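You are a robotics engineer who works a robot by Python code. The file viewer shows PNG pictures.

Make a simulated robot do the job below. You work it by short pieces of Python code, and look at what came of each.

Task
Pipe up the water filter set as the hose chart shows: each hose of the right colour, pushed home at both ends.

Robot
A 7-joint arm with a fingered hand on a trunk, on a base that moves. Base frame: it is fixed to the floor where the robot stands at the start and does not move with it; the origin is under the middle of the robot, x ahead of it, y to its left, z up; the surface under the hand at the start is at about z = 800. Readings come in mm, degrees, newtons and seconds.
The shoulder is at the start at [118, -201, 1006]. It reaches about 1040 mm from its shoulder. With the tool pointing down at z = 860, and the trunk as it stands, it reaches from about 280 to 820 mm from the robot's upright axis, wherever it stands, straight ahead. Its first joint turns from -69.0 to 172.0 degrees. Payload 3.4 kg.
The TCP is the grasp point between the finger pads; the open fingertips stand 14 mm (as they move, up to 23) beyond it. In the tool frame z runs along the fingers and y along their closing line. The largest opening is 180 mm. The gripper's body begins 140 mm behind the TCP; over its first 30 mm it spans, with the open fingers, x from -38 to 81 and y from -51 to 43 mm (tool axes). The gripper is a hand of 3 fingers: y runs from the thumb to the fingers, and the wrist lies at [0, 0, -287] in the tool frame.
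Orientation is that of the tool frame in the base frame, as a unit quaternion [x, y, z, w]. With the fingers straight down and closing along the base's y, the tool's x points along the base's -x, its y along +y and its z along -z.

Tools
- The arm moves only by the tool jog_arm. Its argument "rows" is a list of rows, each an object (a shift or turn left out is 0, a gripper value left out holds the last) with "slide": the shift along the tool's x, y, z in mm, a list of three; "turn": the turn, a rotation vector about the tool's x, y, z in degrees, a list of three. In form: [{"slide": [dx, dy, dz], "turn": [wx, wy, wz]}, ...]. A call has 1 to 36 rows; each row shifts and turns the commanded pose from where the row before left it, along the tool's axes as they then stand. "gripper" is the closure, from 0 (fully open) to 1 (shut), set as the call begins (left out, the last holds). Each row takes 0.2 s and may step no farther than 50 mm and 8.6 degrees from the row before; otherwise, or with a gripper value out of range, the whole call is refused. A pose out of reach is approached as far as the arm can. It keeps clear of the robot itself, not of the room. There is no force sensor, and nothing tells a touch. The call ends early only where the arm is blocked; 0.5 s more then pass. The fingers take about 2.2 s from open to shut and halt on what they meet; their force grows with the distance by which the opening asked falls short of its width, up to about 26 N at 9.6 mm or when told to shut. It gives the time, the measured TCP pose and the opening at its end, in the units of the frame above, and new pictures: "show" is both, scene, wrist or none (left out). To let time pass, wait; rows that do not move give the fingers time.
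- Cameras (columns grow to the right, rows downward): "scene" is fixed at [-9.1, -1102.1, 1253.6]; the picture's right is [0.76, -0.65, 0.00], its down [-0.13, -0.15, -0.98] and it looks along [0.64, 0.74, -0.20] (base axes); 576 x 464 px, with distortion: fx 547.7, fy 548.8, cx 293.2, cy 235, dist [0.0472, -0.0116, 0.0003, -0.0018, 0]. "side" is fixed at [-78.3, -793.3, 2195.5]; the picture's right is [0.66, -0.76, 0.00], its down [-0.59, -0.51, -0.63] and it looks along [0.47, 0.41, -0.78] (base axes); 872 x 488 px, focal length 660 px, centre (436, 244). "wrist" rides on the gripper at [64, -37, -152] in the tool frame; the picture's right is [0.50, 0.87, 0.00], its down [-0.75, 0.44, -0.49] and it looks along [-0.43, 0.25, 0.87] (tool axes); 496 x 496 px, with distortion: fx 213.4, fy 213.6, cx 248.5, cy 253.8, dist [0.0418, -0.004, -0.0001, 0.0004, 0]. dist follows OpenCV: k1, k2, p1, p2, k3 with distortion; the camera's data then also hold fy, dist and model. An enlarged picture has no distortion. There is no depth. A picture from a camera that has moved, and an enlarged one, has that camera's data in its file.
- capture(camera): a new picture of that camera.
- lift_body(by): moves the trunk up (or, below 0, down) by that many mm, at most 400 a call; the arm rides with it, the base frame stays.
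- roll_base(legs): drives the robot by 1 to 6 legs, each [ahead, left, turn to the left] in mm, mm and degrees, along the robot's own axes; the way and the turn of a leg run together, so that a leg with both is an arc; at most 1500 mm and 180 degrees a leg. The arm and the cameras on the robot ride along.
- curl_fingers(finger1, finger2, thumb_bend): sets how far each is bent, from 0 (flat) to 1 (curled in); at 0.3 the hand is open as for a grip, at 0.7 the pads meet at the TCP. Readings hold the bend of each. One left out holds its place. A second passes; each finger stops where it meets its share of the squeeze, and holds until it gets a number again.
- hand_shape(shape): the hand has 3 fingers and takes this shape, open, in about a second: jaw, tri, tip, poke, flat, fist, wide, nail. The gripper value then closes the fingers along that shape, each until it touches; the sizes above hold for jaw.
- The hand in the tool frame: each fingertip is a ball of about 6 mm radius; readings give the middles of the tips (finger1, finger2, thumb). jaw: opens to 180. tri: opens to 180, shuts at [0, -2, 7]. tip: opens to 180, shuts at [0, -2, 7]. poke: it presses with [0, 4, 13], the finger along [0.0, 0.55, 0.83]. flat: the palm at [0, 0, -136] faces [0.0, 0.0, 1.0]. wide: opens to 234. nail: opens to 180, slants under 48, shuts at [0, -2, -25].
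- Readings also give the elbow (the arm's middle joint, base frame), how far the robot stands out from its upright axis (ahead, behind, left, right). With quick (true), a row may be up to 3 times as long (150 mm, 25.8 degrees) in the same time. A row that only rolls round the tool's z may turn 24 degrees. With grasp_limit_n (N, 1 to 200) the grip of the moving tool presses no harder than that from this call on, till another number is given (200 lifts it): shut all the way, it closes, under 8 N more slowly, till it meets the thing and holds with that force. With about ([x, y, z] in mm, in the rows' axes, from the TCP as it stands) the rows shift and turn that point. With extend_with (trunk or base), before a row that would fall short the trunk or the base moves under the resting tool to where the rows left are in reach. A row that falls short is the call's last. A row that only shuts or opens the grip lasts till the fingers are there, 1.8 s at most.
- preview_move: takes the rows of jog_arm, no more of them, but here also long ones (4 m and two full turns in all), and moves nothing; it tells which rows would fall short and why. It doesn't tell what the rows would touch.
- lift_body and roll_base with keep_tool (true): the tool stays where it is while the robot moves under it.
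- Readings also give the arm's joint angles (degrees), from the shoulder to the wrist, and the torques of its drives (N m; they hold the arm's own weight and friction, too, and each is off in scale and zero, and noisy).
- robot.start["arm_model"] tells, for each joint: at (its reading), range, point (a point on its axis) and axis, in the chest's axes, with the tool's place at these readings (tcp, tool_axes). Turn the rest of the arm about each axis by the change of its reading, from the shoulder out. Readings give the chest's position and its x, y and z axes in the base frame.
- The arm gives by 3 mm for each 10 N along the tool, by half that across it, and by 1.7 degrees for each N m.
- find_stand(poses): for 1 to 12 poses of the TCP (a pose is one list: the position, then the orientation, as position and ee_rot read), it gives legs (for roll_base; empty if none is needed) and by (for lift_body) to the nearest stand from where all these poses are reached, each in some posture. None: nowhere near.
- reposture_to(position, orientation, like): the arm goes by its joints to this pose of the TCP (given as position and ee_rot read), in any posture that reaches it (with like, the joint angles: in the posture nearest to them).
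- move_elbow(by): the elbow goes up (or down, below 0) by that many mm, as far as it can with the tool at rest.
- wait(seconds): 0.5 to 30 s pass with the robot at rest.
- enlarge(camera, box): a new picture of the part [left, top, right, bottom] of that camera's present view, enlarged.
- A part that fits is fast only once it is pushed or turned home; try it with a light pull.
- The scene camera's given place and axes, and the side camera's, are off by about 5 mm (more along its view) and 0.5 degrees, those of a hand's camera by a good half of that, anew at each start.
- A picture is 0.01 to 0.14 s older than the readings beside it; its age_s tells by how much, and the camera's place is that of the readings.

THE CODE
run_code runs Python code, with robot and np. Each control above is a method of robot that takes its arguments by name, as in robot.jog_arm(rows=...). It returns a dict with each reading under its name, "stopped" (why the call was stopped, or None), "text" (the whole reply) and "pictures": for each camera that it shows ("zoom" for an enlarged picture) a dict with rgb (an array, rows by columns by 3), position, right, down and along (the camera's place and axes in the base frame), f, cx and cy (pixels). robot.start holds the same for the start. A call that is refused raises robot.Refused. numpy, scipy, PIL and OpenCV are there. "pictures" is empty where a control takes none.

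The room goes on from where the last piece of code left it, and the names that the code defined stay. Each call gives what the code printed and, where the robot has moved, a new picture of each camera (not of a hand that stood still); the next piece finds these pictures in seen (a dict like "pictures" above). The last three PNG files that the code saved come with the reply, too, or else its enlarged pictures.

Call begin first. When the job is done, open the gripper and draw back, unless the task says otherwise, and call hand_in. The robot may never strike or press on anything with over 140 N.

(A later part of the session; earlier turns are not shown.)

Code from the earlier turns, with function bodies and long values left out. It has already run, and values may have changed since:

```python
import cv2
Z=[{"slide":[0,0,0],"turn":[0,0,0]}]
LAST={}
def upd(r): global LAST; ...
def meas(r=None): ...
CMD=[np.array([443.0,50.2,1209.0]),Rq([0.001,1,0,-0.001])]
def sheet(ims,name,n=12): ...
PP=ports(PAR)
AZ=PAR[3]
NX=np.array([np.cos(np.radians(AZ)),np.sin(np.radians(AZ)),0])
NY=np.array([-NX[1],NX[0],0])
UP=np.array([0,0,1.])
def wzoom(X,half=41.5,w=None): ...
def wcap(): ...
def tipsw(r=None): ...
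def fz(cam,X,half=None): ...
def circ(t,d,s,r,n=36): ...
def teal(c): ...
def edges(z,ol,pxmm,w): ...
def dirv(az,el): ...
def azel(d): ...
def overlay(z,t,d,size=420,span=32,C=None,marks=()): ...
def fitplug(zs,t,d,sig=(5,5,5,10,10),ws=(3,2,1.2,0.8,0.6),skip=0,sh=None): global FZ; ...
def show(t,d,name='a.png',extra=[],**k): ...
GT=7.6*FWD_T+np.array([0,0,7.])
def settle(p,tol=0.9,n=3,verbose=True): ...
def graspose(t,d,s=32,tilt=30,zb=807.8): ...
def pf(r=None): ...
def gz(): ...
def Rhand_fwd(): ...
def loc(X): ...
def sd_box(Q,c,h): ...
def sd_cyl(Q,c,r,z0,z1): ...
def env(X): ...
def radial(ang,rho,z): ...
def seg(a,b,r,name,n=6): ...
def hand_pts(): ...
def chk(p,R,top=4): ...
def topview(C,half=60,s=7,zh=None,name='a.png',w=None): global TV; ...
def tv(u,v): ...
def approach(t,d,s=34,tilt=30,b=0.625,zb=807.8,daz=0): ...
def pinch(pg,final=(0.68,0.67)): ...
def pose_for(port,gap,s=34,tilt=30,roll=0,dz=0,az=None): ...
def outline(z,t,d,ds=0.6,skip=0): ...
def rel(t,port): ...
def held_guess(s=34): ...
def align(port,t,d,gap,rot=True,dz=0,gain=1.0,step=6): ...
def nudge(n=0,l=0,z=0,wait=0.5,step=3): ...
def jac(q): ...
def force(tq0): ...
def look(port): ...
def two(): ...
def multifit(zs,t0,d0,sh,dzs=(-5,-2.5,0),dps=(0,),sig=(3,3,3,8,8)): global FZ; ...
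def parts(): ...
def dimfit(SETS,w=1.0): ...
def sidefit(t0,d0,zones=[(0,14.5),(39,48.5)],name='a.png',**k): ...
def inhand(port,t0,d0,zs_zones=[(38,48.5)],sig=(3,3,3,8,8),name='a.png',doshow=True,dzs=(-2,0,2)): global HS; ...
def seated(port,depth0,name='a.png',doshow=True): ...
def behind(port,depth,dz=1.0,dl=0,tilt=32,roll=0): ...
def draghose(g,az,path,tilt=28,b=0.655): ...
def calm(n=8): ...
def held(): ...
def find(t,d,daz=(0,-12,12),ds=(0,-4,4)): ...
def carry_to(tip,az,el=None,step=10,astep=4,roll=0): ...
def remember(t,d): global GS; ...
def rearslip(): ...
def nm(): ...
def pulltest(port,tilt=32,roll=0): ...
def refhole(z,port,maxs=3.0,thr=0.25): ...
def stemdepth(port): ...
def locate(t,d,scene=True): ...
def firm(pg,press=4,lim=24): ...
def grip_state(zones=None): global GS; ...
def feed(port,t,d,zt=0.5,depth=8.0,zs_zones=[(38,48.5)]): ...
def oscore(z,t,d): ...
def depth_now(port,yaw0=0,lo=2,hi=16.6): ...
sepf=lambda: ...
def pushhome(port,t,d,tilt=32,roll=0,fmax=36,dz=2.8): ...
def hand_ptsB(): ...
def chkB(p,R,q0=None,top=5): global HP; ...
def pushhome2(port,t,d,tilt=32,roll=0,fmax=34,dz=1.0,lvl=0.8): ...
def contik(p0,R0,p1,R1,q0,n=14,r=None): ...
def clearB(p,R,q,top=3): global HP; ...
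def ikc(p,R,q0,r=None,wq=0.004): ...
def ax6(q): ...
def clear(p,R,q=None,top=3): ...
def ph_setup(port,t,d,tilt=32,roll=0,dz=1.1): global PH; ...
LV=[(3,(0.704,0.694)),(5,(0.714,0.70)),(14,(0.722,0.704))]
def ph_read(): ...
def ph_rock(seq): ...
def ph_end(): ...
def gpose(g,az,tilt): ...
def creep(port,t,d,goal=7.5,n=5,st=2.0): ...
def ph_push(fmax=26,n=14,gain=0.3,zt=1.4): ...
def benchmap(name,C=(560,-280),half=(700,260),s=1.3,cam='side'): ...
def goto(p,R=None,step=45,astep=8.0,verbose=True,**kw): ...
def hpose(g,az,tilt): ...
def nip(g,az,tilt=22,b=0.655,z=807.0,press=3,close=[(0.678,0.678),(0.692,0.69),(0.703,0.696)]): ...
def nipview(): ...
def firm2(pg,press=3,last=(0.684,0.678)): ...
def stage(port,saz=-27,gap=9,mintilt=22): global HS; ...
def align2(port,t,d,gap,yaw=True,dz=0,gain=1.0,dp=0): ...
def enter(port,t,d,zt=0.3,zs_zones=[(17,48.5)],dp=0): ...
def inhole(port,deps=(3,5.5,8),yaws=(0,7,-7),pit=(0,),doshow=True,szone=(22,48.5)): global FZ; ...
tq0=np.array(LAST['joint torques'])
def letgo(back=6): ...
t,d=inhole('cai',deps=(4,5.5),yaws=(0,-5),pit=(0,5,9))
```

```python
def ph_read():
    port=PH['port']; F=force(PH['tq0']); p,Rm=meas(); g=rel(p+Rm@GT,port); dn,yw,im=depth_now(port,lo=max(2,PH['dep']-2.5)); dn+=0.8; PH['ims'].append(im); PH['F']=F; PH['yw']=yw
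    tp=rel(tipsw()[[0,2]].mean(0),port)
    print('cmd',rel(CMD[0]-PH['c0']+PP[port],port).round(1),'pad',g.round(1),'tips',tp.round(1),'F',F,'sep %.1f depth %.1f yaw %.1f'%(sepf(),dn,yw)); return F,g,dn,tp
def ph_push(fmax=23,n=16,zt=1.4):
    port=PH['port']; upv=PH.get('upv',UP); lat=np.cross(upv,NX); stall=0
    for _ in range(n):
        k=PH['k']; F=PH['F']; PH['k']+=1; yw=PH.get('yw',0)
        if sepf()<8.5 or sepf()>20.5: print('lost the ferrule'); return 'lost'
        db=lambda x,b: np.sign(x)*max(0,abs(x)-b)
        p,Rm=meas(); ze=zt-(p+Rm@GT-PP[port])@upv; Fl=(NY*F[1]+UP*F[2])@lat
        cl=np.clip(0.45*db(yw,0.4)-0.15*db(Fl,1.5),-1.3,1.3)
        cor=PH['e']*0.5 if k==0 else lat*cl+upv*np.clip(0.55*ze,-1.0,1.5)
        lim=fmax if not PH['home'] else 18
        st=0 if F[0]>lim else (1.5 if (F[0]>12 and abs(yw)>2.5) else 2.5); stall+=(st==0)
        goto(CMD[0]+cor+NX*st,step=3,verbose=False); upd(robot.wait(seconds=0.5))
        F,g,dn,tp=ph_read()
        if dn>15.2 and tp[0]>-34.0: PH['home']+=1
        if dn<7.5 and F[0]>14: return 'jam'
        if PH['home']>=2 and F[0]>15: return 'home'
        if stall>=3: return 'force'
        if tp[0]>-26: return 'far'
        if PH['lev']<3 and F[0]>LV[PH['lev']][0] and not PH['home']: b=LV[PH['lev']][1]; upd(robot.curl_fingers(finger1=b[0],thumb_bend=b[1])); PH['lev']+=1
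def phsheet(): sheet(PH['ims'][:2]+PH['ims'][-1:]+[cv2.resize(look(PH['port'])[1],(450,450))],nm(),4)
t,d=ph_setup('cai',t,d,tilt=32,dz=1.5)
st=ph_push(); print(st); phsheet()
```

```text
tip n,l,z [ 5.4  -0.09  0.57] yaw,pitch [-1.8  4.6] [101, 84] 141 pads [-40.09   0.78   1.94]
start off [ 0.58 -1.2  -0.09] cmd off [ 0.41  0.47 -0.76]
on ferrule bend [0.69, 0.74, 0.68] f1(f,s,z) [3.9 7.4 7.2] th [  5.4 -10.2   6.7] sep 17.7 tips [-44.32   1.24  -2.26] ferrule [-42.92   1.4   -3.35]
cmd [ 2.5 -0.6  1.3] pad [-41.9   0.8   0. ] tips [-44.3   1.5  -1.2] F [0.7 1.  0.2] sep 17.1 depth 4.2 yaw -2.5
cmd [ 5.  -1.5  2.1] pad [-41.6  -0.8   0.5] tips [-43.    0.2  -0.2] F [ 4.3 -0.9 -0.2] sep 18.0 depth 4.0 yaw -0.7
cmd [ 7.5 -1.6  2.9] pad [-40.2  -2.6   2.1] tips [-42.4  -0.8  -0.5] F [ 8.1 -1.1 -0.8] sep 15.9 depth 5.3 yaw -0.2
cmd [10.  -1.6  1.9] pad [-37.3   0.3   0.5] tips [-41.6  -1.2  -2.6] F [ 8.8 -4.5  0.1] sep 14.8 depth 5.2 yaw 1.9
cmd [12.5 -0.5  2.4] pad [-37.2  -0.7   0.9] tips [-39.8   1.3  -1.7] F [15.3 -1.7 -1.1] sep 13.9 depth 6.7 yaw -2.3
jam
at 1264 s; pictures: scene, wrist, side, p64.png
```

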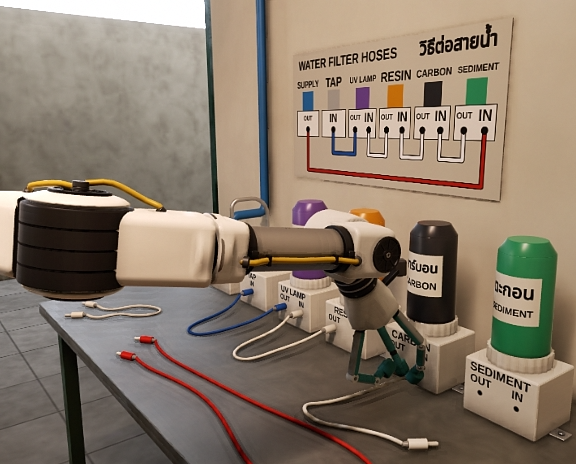

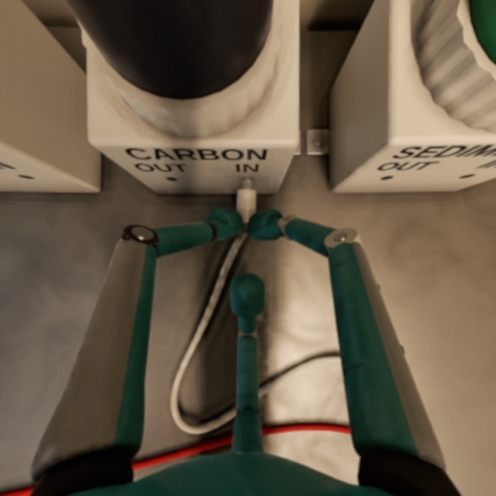

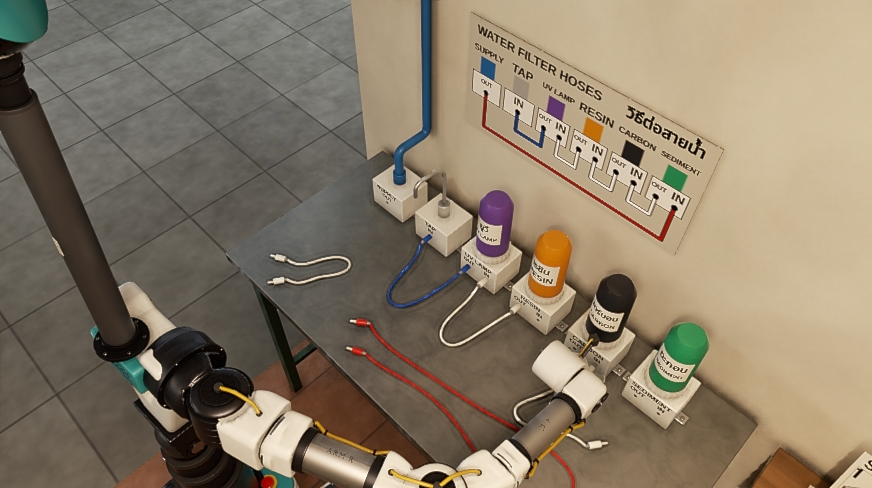

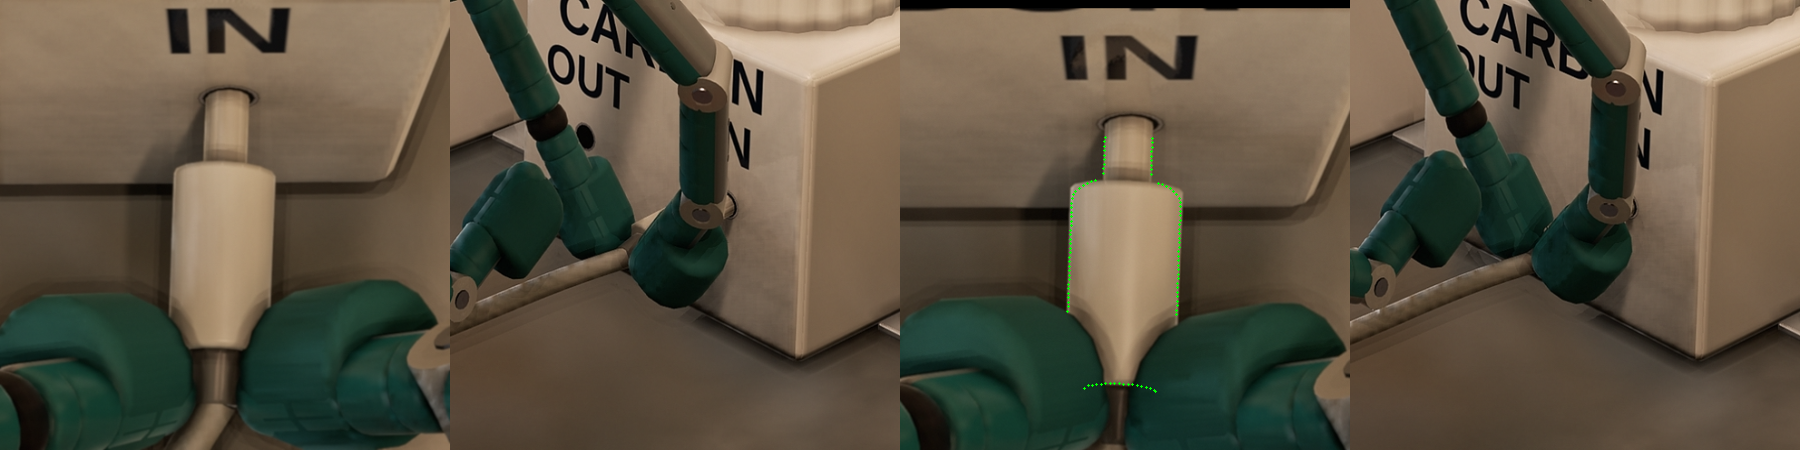

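```python
nudge(n=-2,l=-0.8); ph_read()
for l,z in [(0,1.3),(0,1.3),(0.8,0),(0,-1.3)]:
    nudge(l=l,z=z); F,g,dn,tp=ph_read()
    if dn>8.5 or sepf()<10: break
t_,d_=inhole('cai',deps=(dn,),yaws=(0,),pit=(0,4),szone=(20,40)); phsheet()
```

```text
cmd [10.5 -1.3  2.4] pad [-37.3  -0.7   1.4] tips [-39.4   1.5  -1.1] F [13.3 -1.9 -0.7] sep 14.5 depth 6.9 yaw -2.1
cmd [10.5 -1.3  3.7] pad [-37.5   0.4   3. ] tips [-39.7   2.6   0.5] F [11.6 -1.7  0.1] sep 14.5 depth 7.5 yaw -2.1
cmd [10.5 -1.3  5. ] pad [-35.3  -0.7   4. ] tips [-37.4   1.5   1.5] F [10.5 -1.3 -0.6] sep 14.5 depth 10.3 yaw -3.0
tip n,l,z [ 9.53 -0.21  1.39] yaw,pitch [-2.5  1.8] [38, 2] 29 pads [-37.39   1.53   1.48]
at 1267 s; pictures: scene, wrist, side, p65.png, p66.png
```

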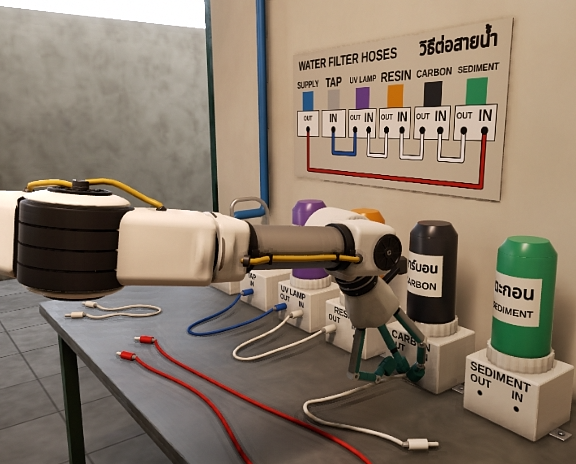

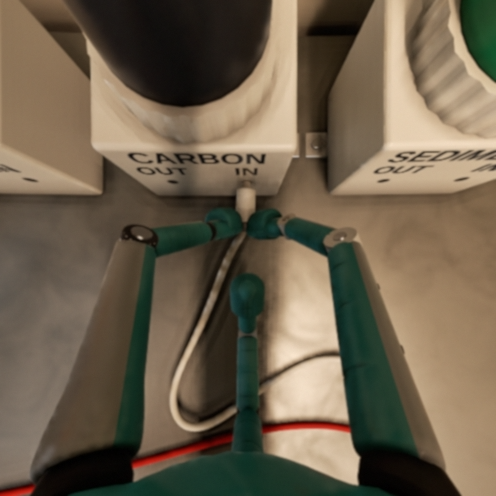

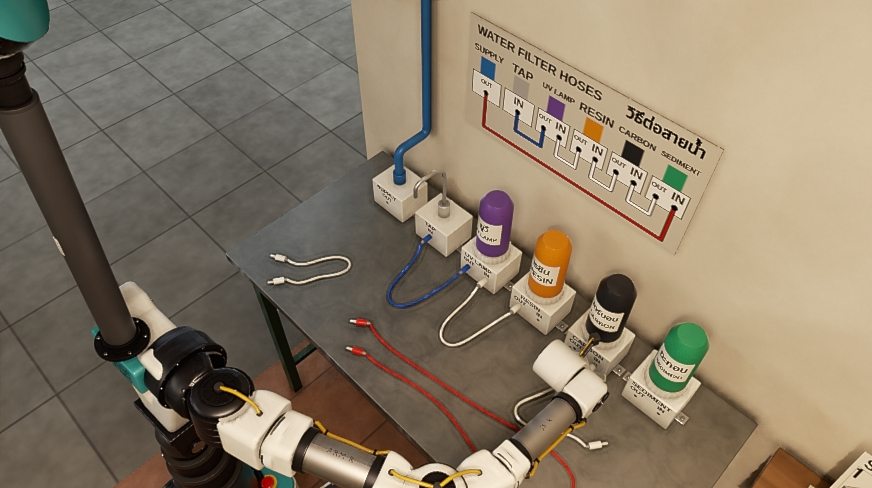

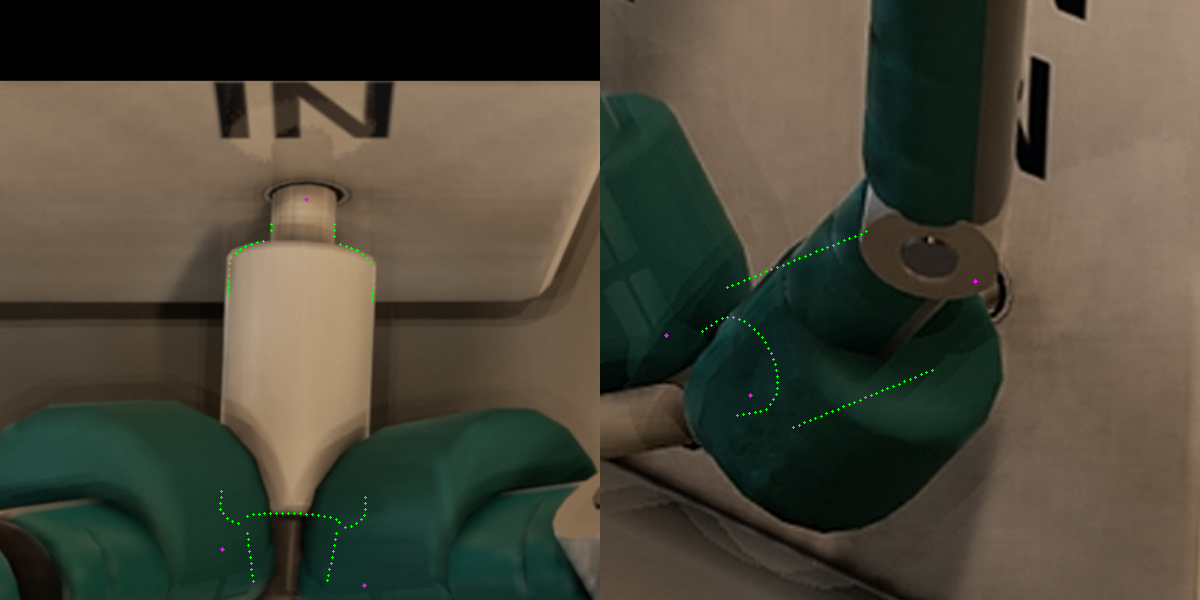

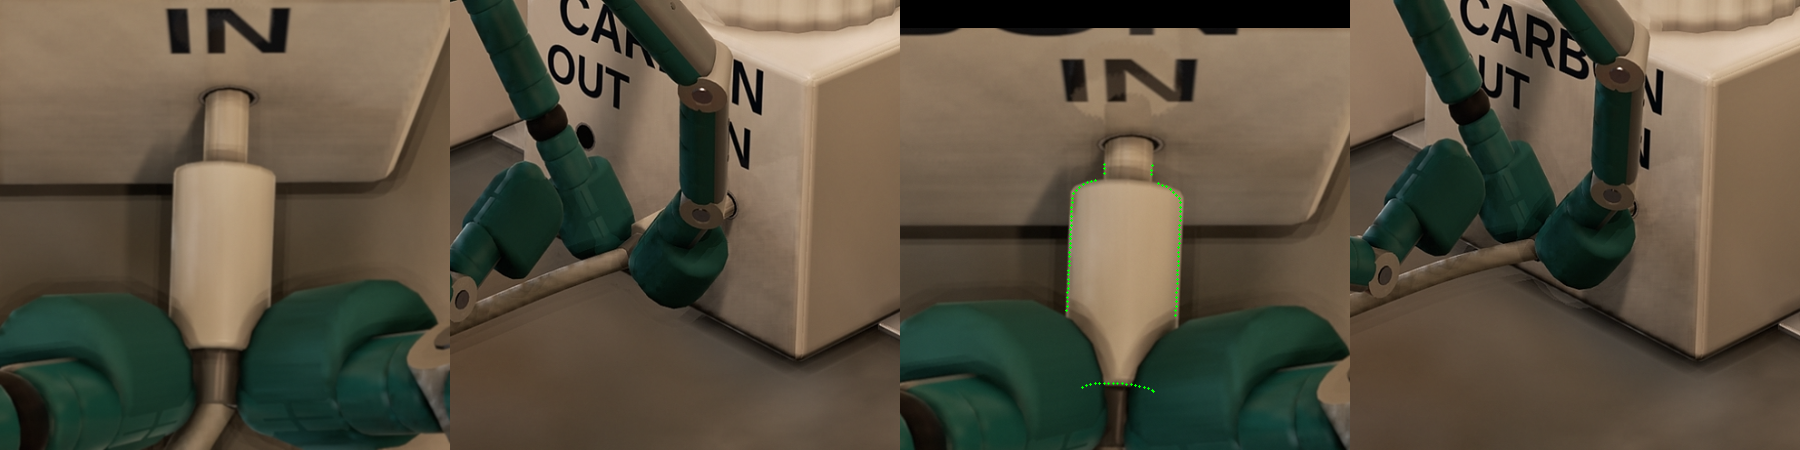

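```python
st=ph_push(zt=4.0); print(st); phsheet()
```

```text
cmd [13.  -2.5  5. ] pad [-35.2  -0.8   3.9] tips [-37.3   1.4   1.5] F [14.2 -3.  -1.4] sep 14.5 depth 10.3 yaw -2.7
cmd [14.5 -3.3  4.3] pad [-32.9   1.1   4.4] tips [-37.1  -0.4   2. ] F [12.1 -6.9 -0.6] sep 15.7 depth 10.0 yaw 1.1
cmd [17.  -2.2  4.1] pad [-33.8  -1.3   4.6] tips [-37.1  -0.    2.2] F [17.8 -3.  -2.6] sep 14.9 depth 10.5 yaw -0.3
cmd [19.5 -2.   3.8] pad [-33.3  -0.9   4.6] tips [-36.6   0.    1.8] F [21.1 -3.1 -3.2] sep 15.7 depth 10.6 yaw 0.2
cmd [22.  -1.7  3.4] pad [-30.2   1.2   5.2] tips [-35.4  -0.3   2.1] F [22.5 -6.6 -4. ] sep 15.5 depth 12.1 yaw -0.1
cmd [24.5 -1.   2.7] pad [-29.8   1.4   5.2] tips [-35.2  -0.6   2. ] F [27.8 -6.6 -6.2] sep 14.4 depth 12.2 yaw 0.1
cmd [24.5 -0.2  2.1] pad [-29.5   1.5   5. ] tips [-34.9  -0.5   1.8] F [28.5 -6.2 -6.7] sep 14.4 depth 12.4 yaw -2.2
cmd [24.5 -0.3  1.5] pad [-29.2   2.2   5.2] tips [-34.6   0.2   2. ] F [27.9 -5.8 -7.5] sep 14.4 depth 12.8 yaw 0.0
cmd [24.5  0.4  0.9] pad [-26.4   1.7   5.3] tips [-31.8  -0.3   2. ] F [24.8 -3.8 -8.7] sep 14.4 depth 15.7 yaw -1.9
force
at 1277 s; pictures: scene, wrist, side, p67.png
```

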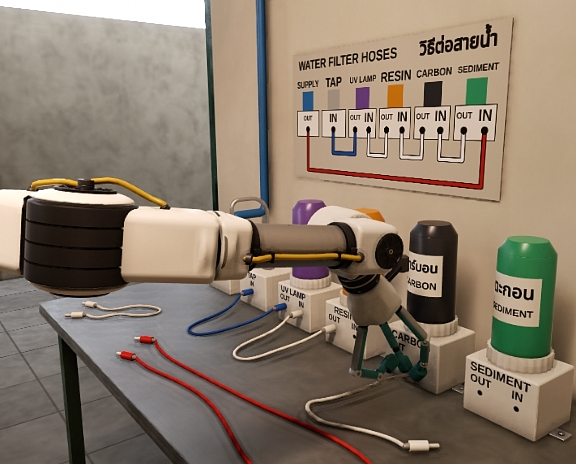

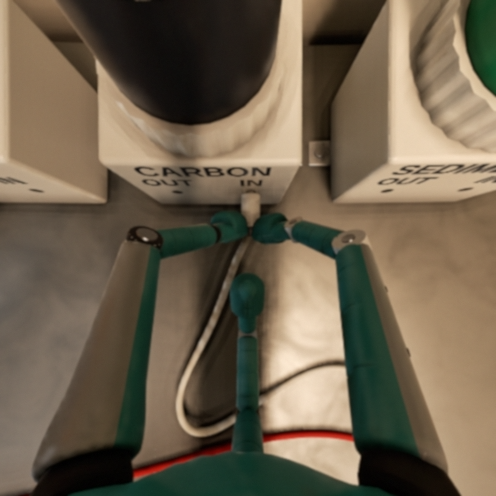

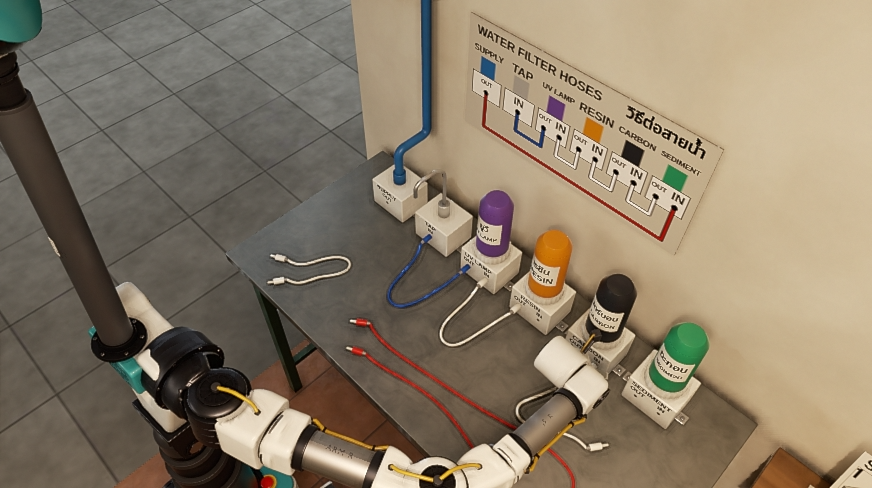

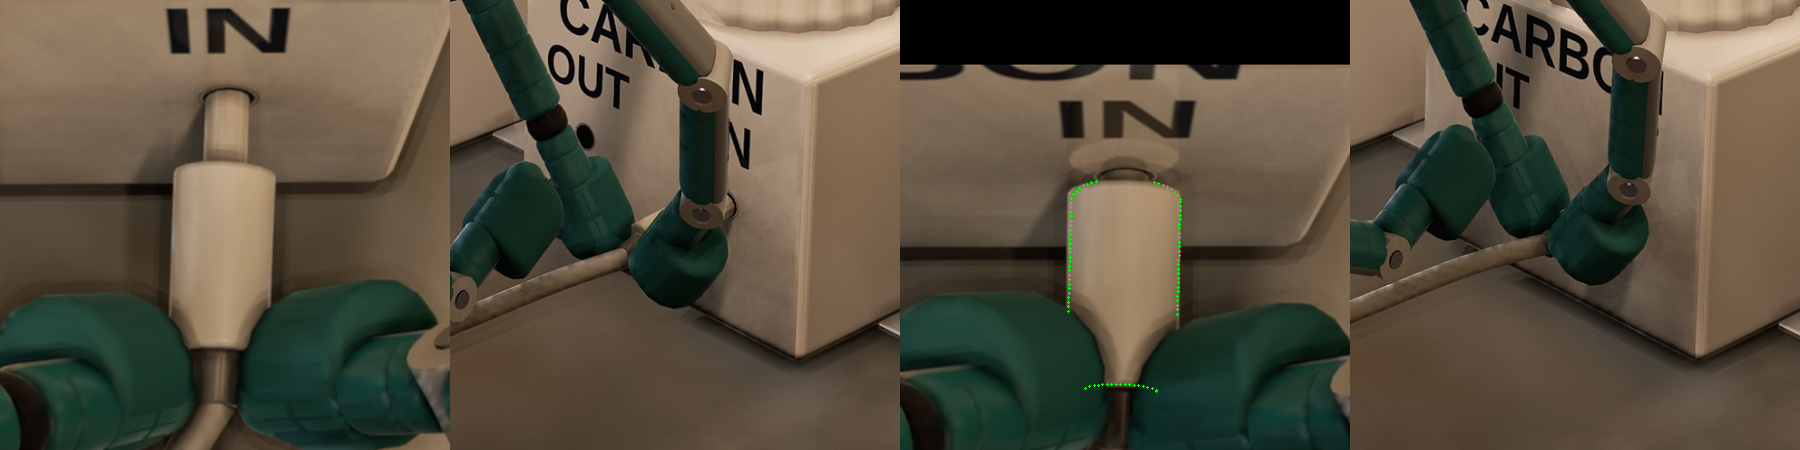

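```python
for l,z in [(0.5,1.5),(0,1.5),(0,1.2)]:
    nudge(l=l,z=z); F,g,dn,tp=ph_read()
    if tp[0]>-30 or sepf()<10: break
sheet(PH['ims'][-3:]+[cv2.resize(look('cai')[1],(450,450))],nm(),4)
```

```text
cmd [24.5  0.9  2.4] pad [-26.2   1.8   5.6] tips [-31.6  -0.2   2.3] F [24.4 -3.9 -6.5] sep 14.4 depth 15.9 yaw 0.5
cmd [24.5  0.9  3.9] pad [-27.4   2.2   5.9] tips [-32.8   0.3   2.6] F [23.3 -4.6 -5.5] sep 14.4 depth 14.9 yaw -0.3
cmd [24.5  0.9  5.1] pad [-26.1   3.6   5.2] tips [-30.4   1.9   2.5] F [20.9 -4.2 -3.6] sep 14.7 depth 16.0 yaw -0.3
at 1280 s; pictures: scene, wrist, side, p68.png
```

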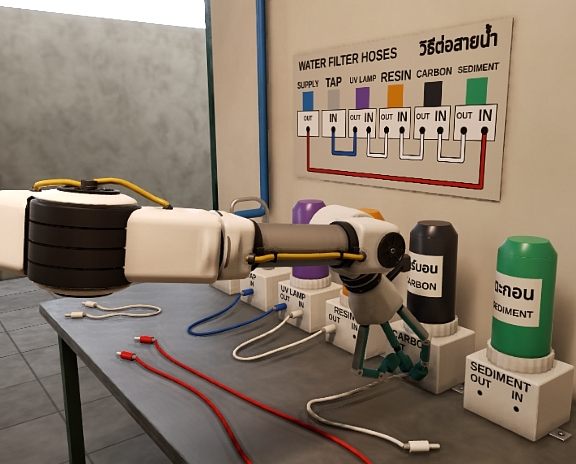

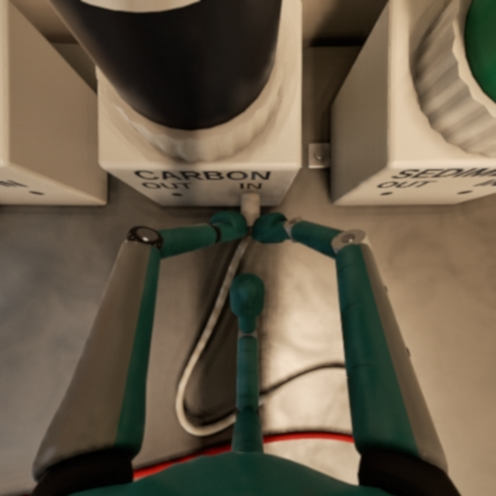

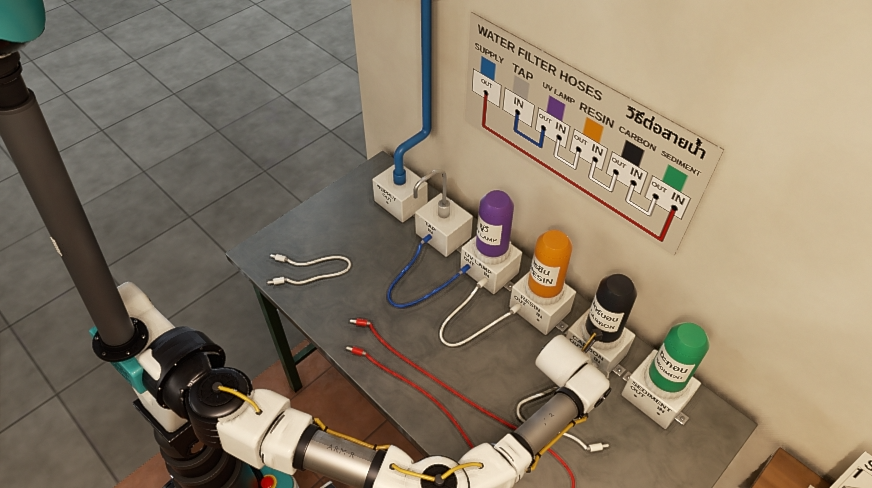

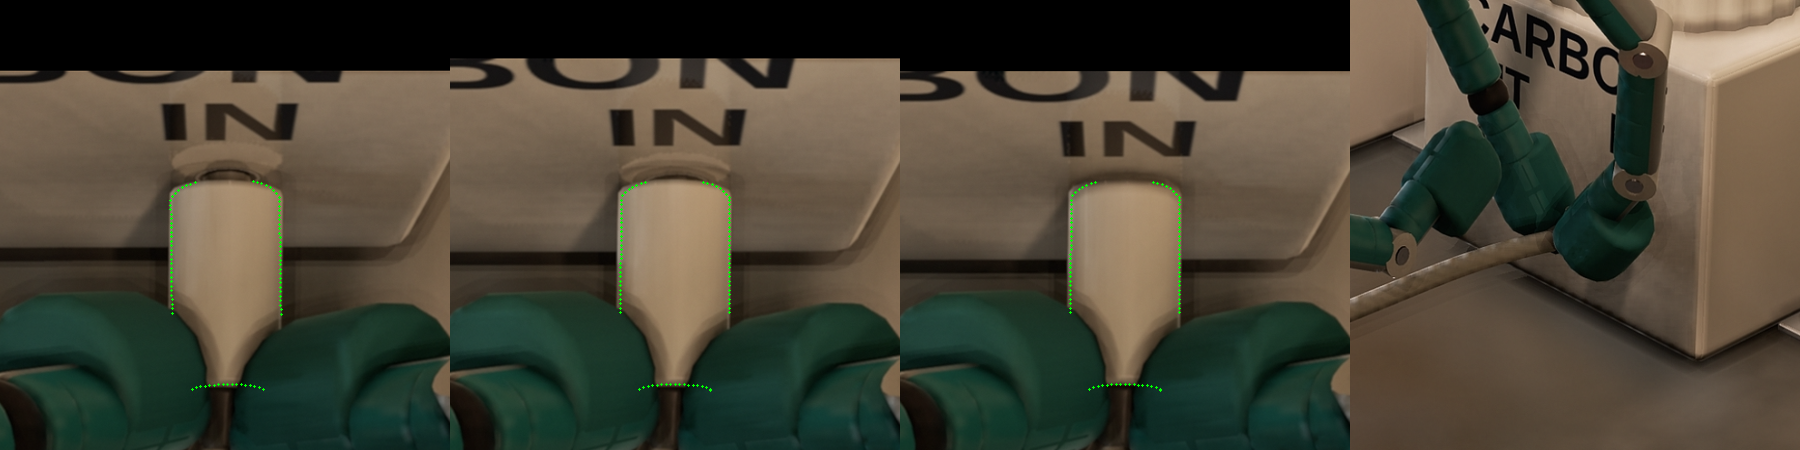

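```python
nudge(n=1.5,z=0.5); ph_read()
t,d=ph_end()
ims=pulltest('cai'); sheet(ims,nm(),2)
nudge(n=-25,z=25,wait=0,step=8)
p,R=gpose((560,-720,880),-25,28); chk(p,R); goto(p,R,step=25,verbose=False); upd(robot.wait(seconds=0.6)); topview([570,-700],half=110,s=4,name=nm())
```

```text
cmd [26.   0.9  5.6] pad [-26.    3.8   5.4] tips [-31.2   2.8   2.2] F [24.4 -4.1 -3.2] sep 13.9 depth 16.0 yaw -0.2
tip n,l,z [15.63 -0.09  0.23] yaw,pitch [-0.2 -0.4] [59, 49] 87 pads [-35.78   4.05   7.81]
pull [-2.   0.5 -1. ] bend [0.66, 0.74, 0.68] f1(f,s,z) [ 6.8 12.1 10.1] th [ 5.7 -9.2  8.5]
tip n,l,z [15.68 -0.2   0.27] yaw,pitch [ 0.5 -0.5] [144, 103] 186 wrist shift [ 0.09 -0.23]
q [ 91.  91. -87.  74. -94.  61. -50.] ikerr 0.0 [(('third', 'table'), 88), (('finger', 'table'), 104), (('finger', 'box5'), 130), (('finger', 'ring5'), 133)]
at 1304 s; pictures: scene, wrist, side, p69.png, p70.png, p71.png
```

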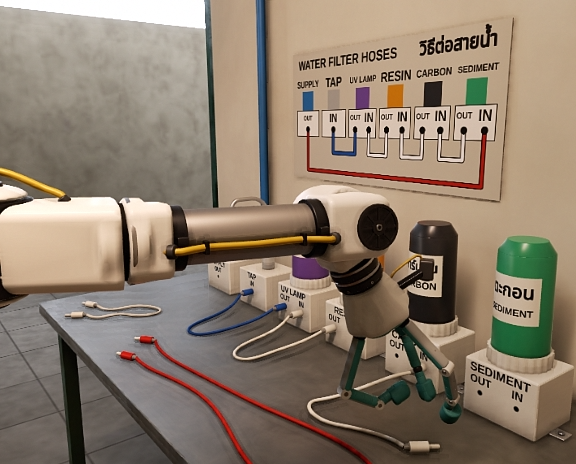

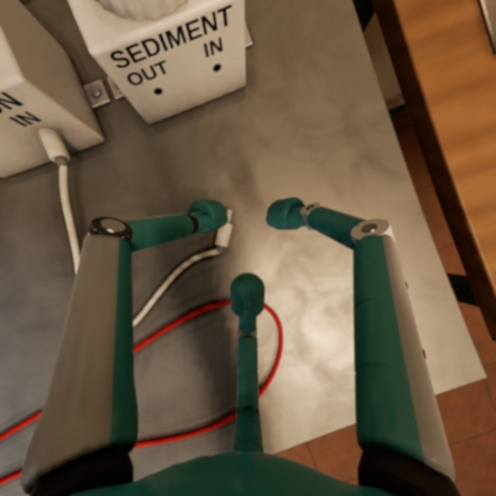

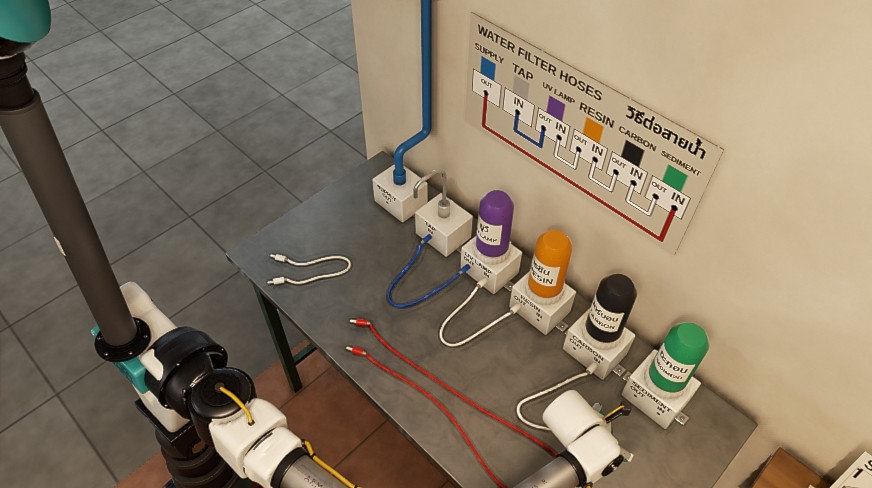

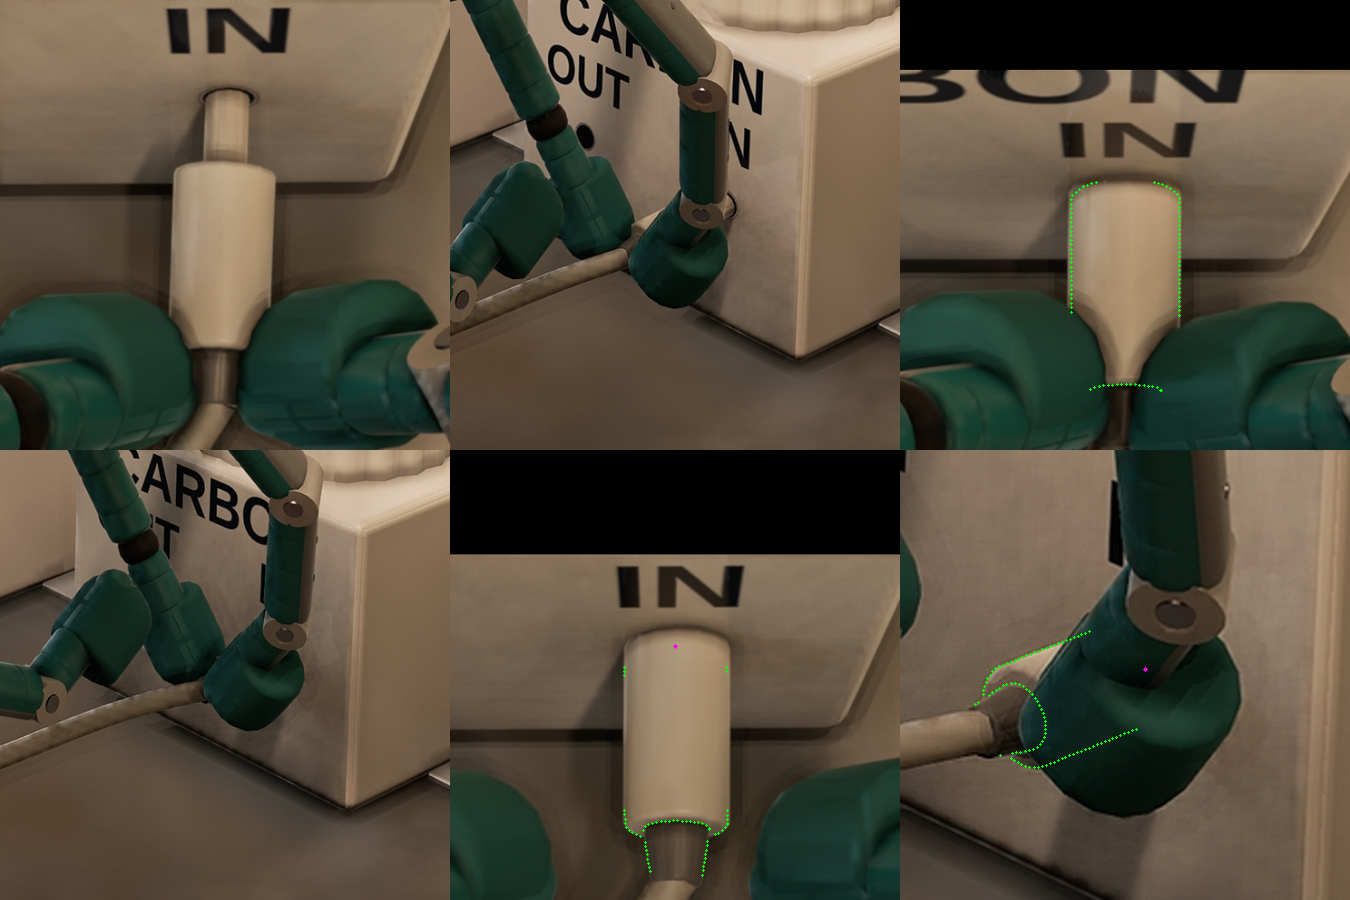

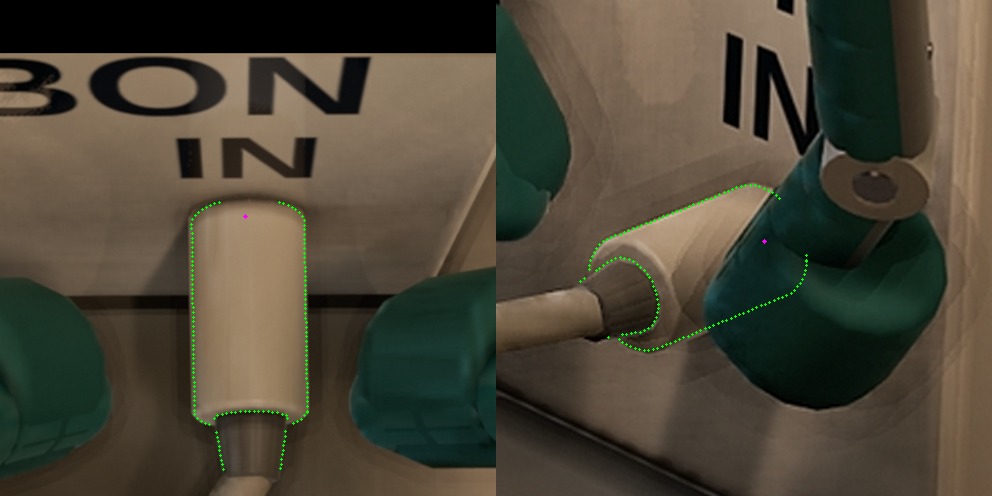

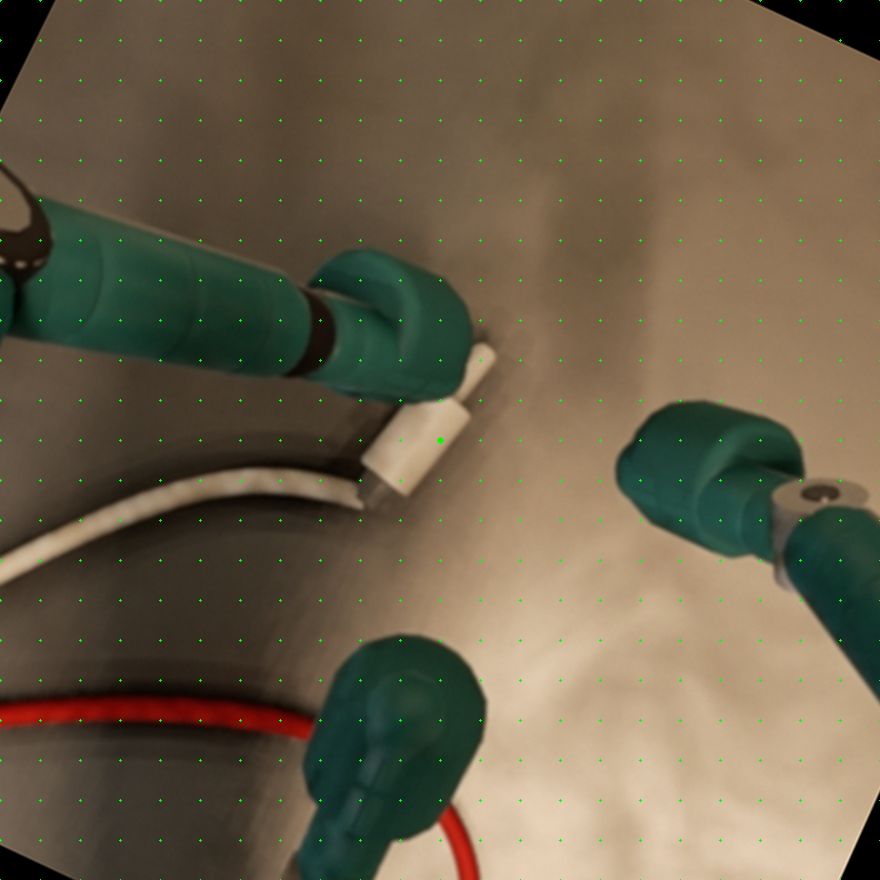

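```python
t,d=find(tv(490,347),dirv(-39,0))
t,d,pg=approach(t,d,s=35.5,tilt=33,b=0.64,zb=808.5)
```

```text
found [ 592.75 -712.23  807.57] [-38.8  -2.8] [132] 131
q [  84.   88.  -89.   84. -112.   53.  -16.] ikerr 0.0 [(('third', 'table'), 10), (('finger', 'table'), 33), (('palm', 'table'), 94), (('finger', 'box5'), 118)]
plug [ 592.01 -711.85  808.45] [-39.1  -1.5] [188, 152] 289 axis z at 32: 809.3
settled [-0.16  0.93  1.17] cmd off [-0.11 -0.66 -0.9 ]
plug [ 593.42 -711.23  808.8 ] [-39.   -0.6] [188, 127] 259 axis z at 32: 809.1
left to go [ 1.52 -0.37 -5.17]
at 1312 s; pictures: scene, wrist, side, a.png
```

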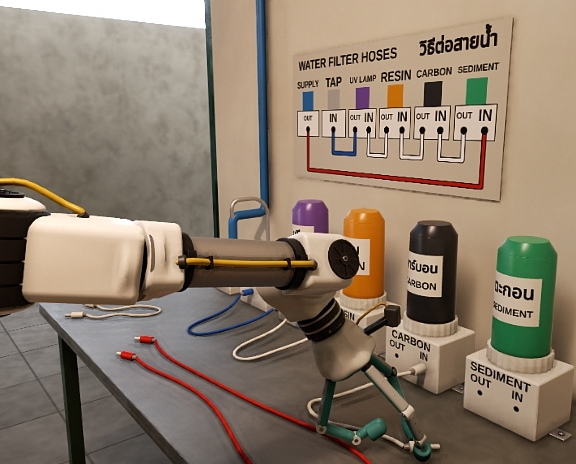

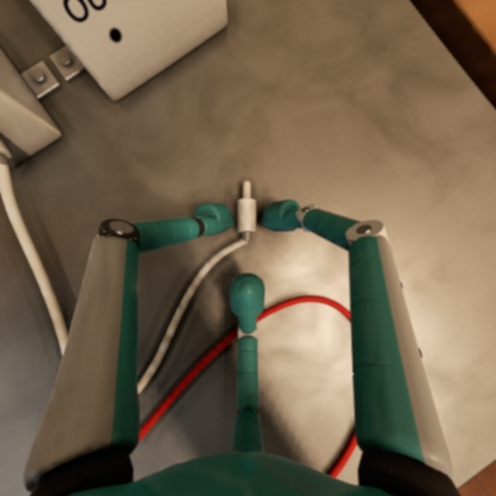

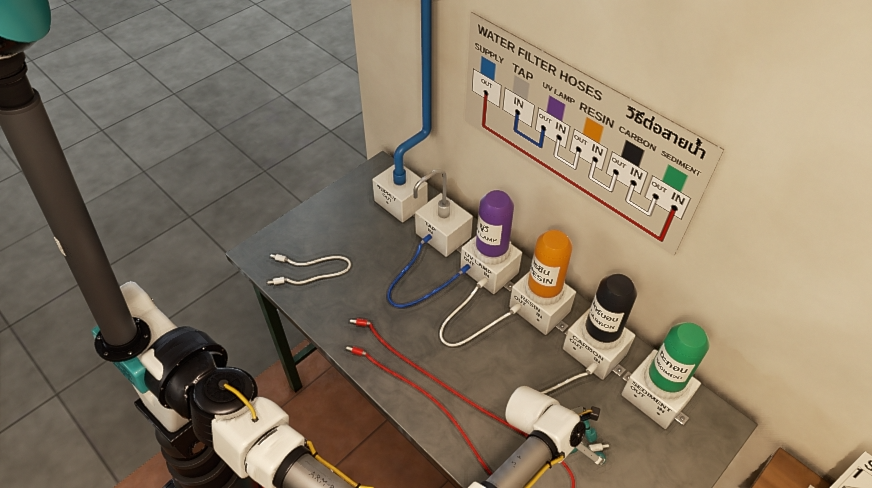

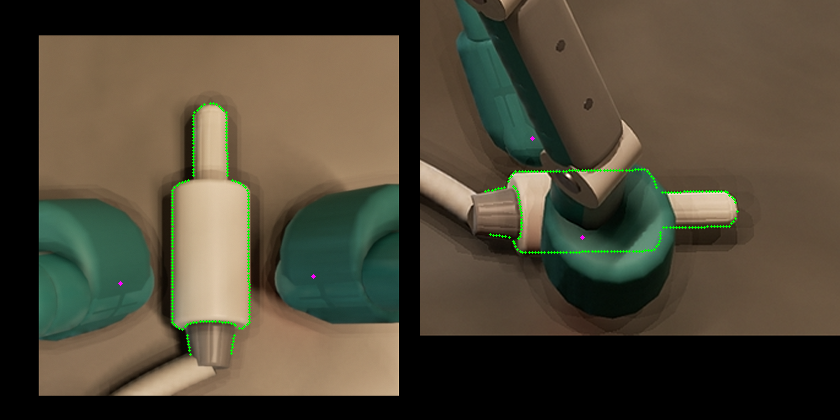

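```python
firm2(pg,last=(0.686,0.682))
```

```text
off [-0.92 -0.33 -0.63]
pressed [-0.5  1.2 -0.2] bend [0.66, 0.74, 0.66] f1(f,s,z) [ 8.5 12.5  8.4] th [  7.9 -12.4   7. ] [807.16 808.02]
bend [0.67, 0.74, 0.67] f1(f,s,z) [ 7.4 11.3  6.9] th [  7.2 -11.8   8.5] [807.77 806.34]
bend [0.67, 0.74, 0.67] f1(f,s,z) [ 7.2 12.1  7.2] th [  5.6 -11.3   6.6] [807.89 807.54]
1 bend [0.66, 0.74, 0.67] f1(f,s,z) [ 8.1 12.8  8.2] th [  5.6 -11.3   6.6]
tip f,l,z [33.8  1.5 -0.9] yaw 4.3 pitch -2.5 inl 110
at 1322 s; pictures: scene, wrist, side, g.png
```

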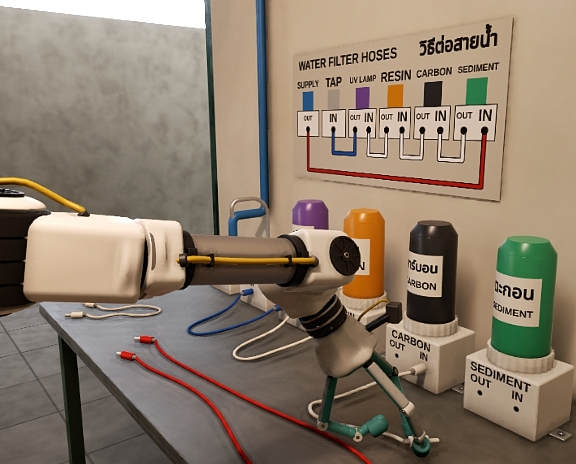

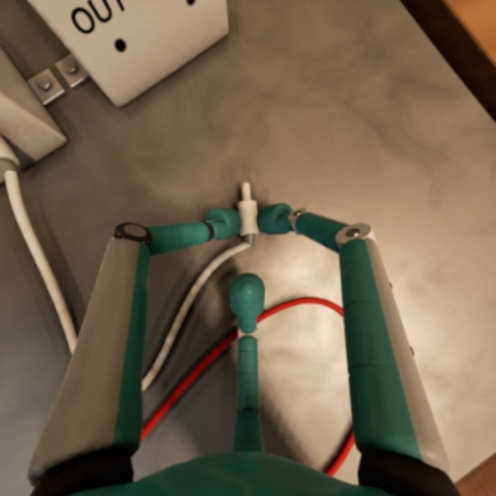

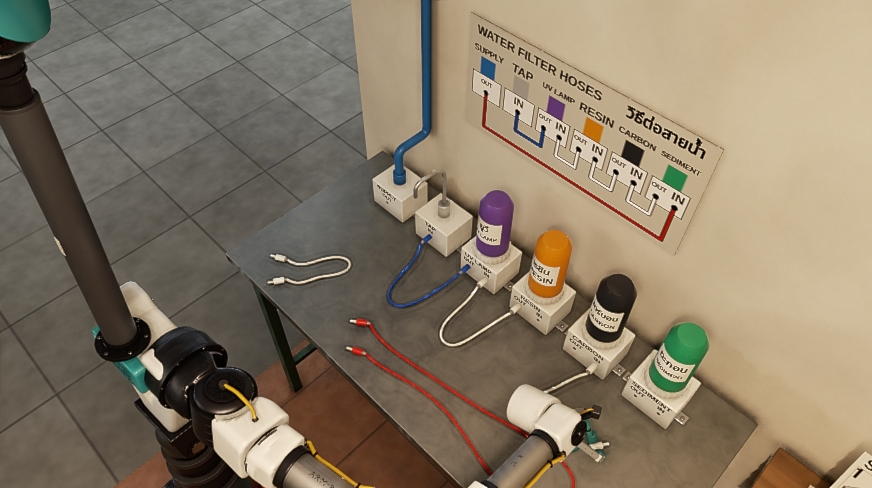

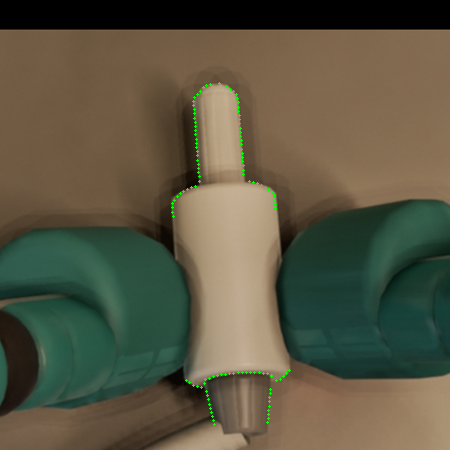

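```python
carry_to(np.array([650,-700,826.]),-30); print(pf()); print(grip_state())
t,d=stage('seo',saz=-28)
```

```text
q [  83.   82.  -85.   76. -109.   54.  -25.] ikerr 0.0 [(('third', 'table'), 28), (('finger', 'table'), 51), (('finger', 'box5'), 67)]
bend [0.66, 0.74, 0.67] f1(f,s,z) [ 8.1 12.8  8.2] th [  5.6 -11.3   6.6]
tip f,l,z [33.9  1.4 -1. ] yaw 4.3 pitch -2.0 inl 109
q [  84.   78.  -83.   70. -107.   56.  -29.] ikerr 0.0 [(('finger', 'box5'), 38), (('finger', 'box4'), 39), (('third', 'table'), 42)]
bend [0.66, 0.74, 0.67] f1(f,s,z) [ 8.1 12.8  8.2] th [  5.6 -11.3   6.6]
tip f,l,z [34.   1.5 -0.7] yaw 4.4 pitch -1.3 inl 111
tip [ 686.85 -695.57  840.02] az,pitch [-27.8  -0.5] {'n': [116, 88], 'inl': 182, 'shift': array([-0.32,  0.06,  0.  ,  0.  ]), 'sd': array([0.51, 0.34, 0.32, 0.16, 0.2 ])} axis over balls -1.218789628910361
predicted [-9.21 -0.7  -2.29] [-3.9 -0.4]
tip n,l,z [-8.5  -0.08 -2.15] yaw,pitch [-0.1  0.4] n [119, 62] 155 sd [0.1  0.09 0.41 0.16 0.56] holeshift [0.65 0.22 0.29]
bend [0.66, 0.74, 0.67] f1(f,s,z) [ 8.1 12.8  8.2] th [  5.6 -11.3   6.6]
q [ 78.  73. -78.  51. -80.  50. -79.] ikerr 0.0 [(('finger', 'box5'), 17), (('finger', 'ring5'), 24), (('finger', 'can5'), 29), (('finger', 'box4'), 32)]
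tilt 33.456696860344266
at 1329 s; pictures: scene, wrist, side, p72.png
```

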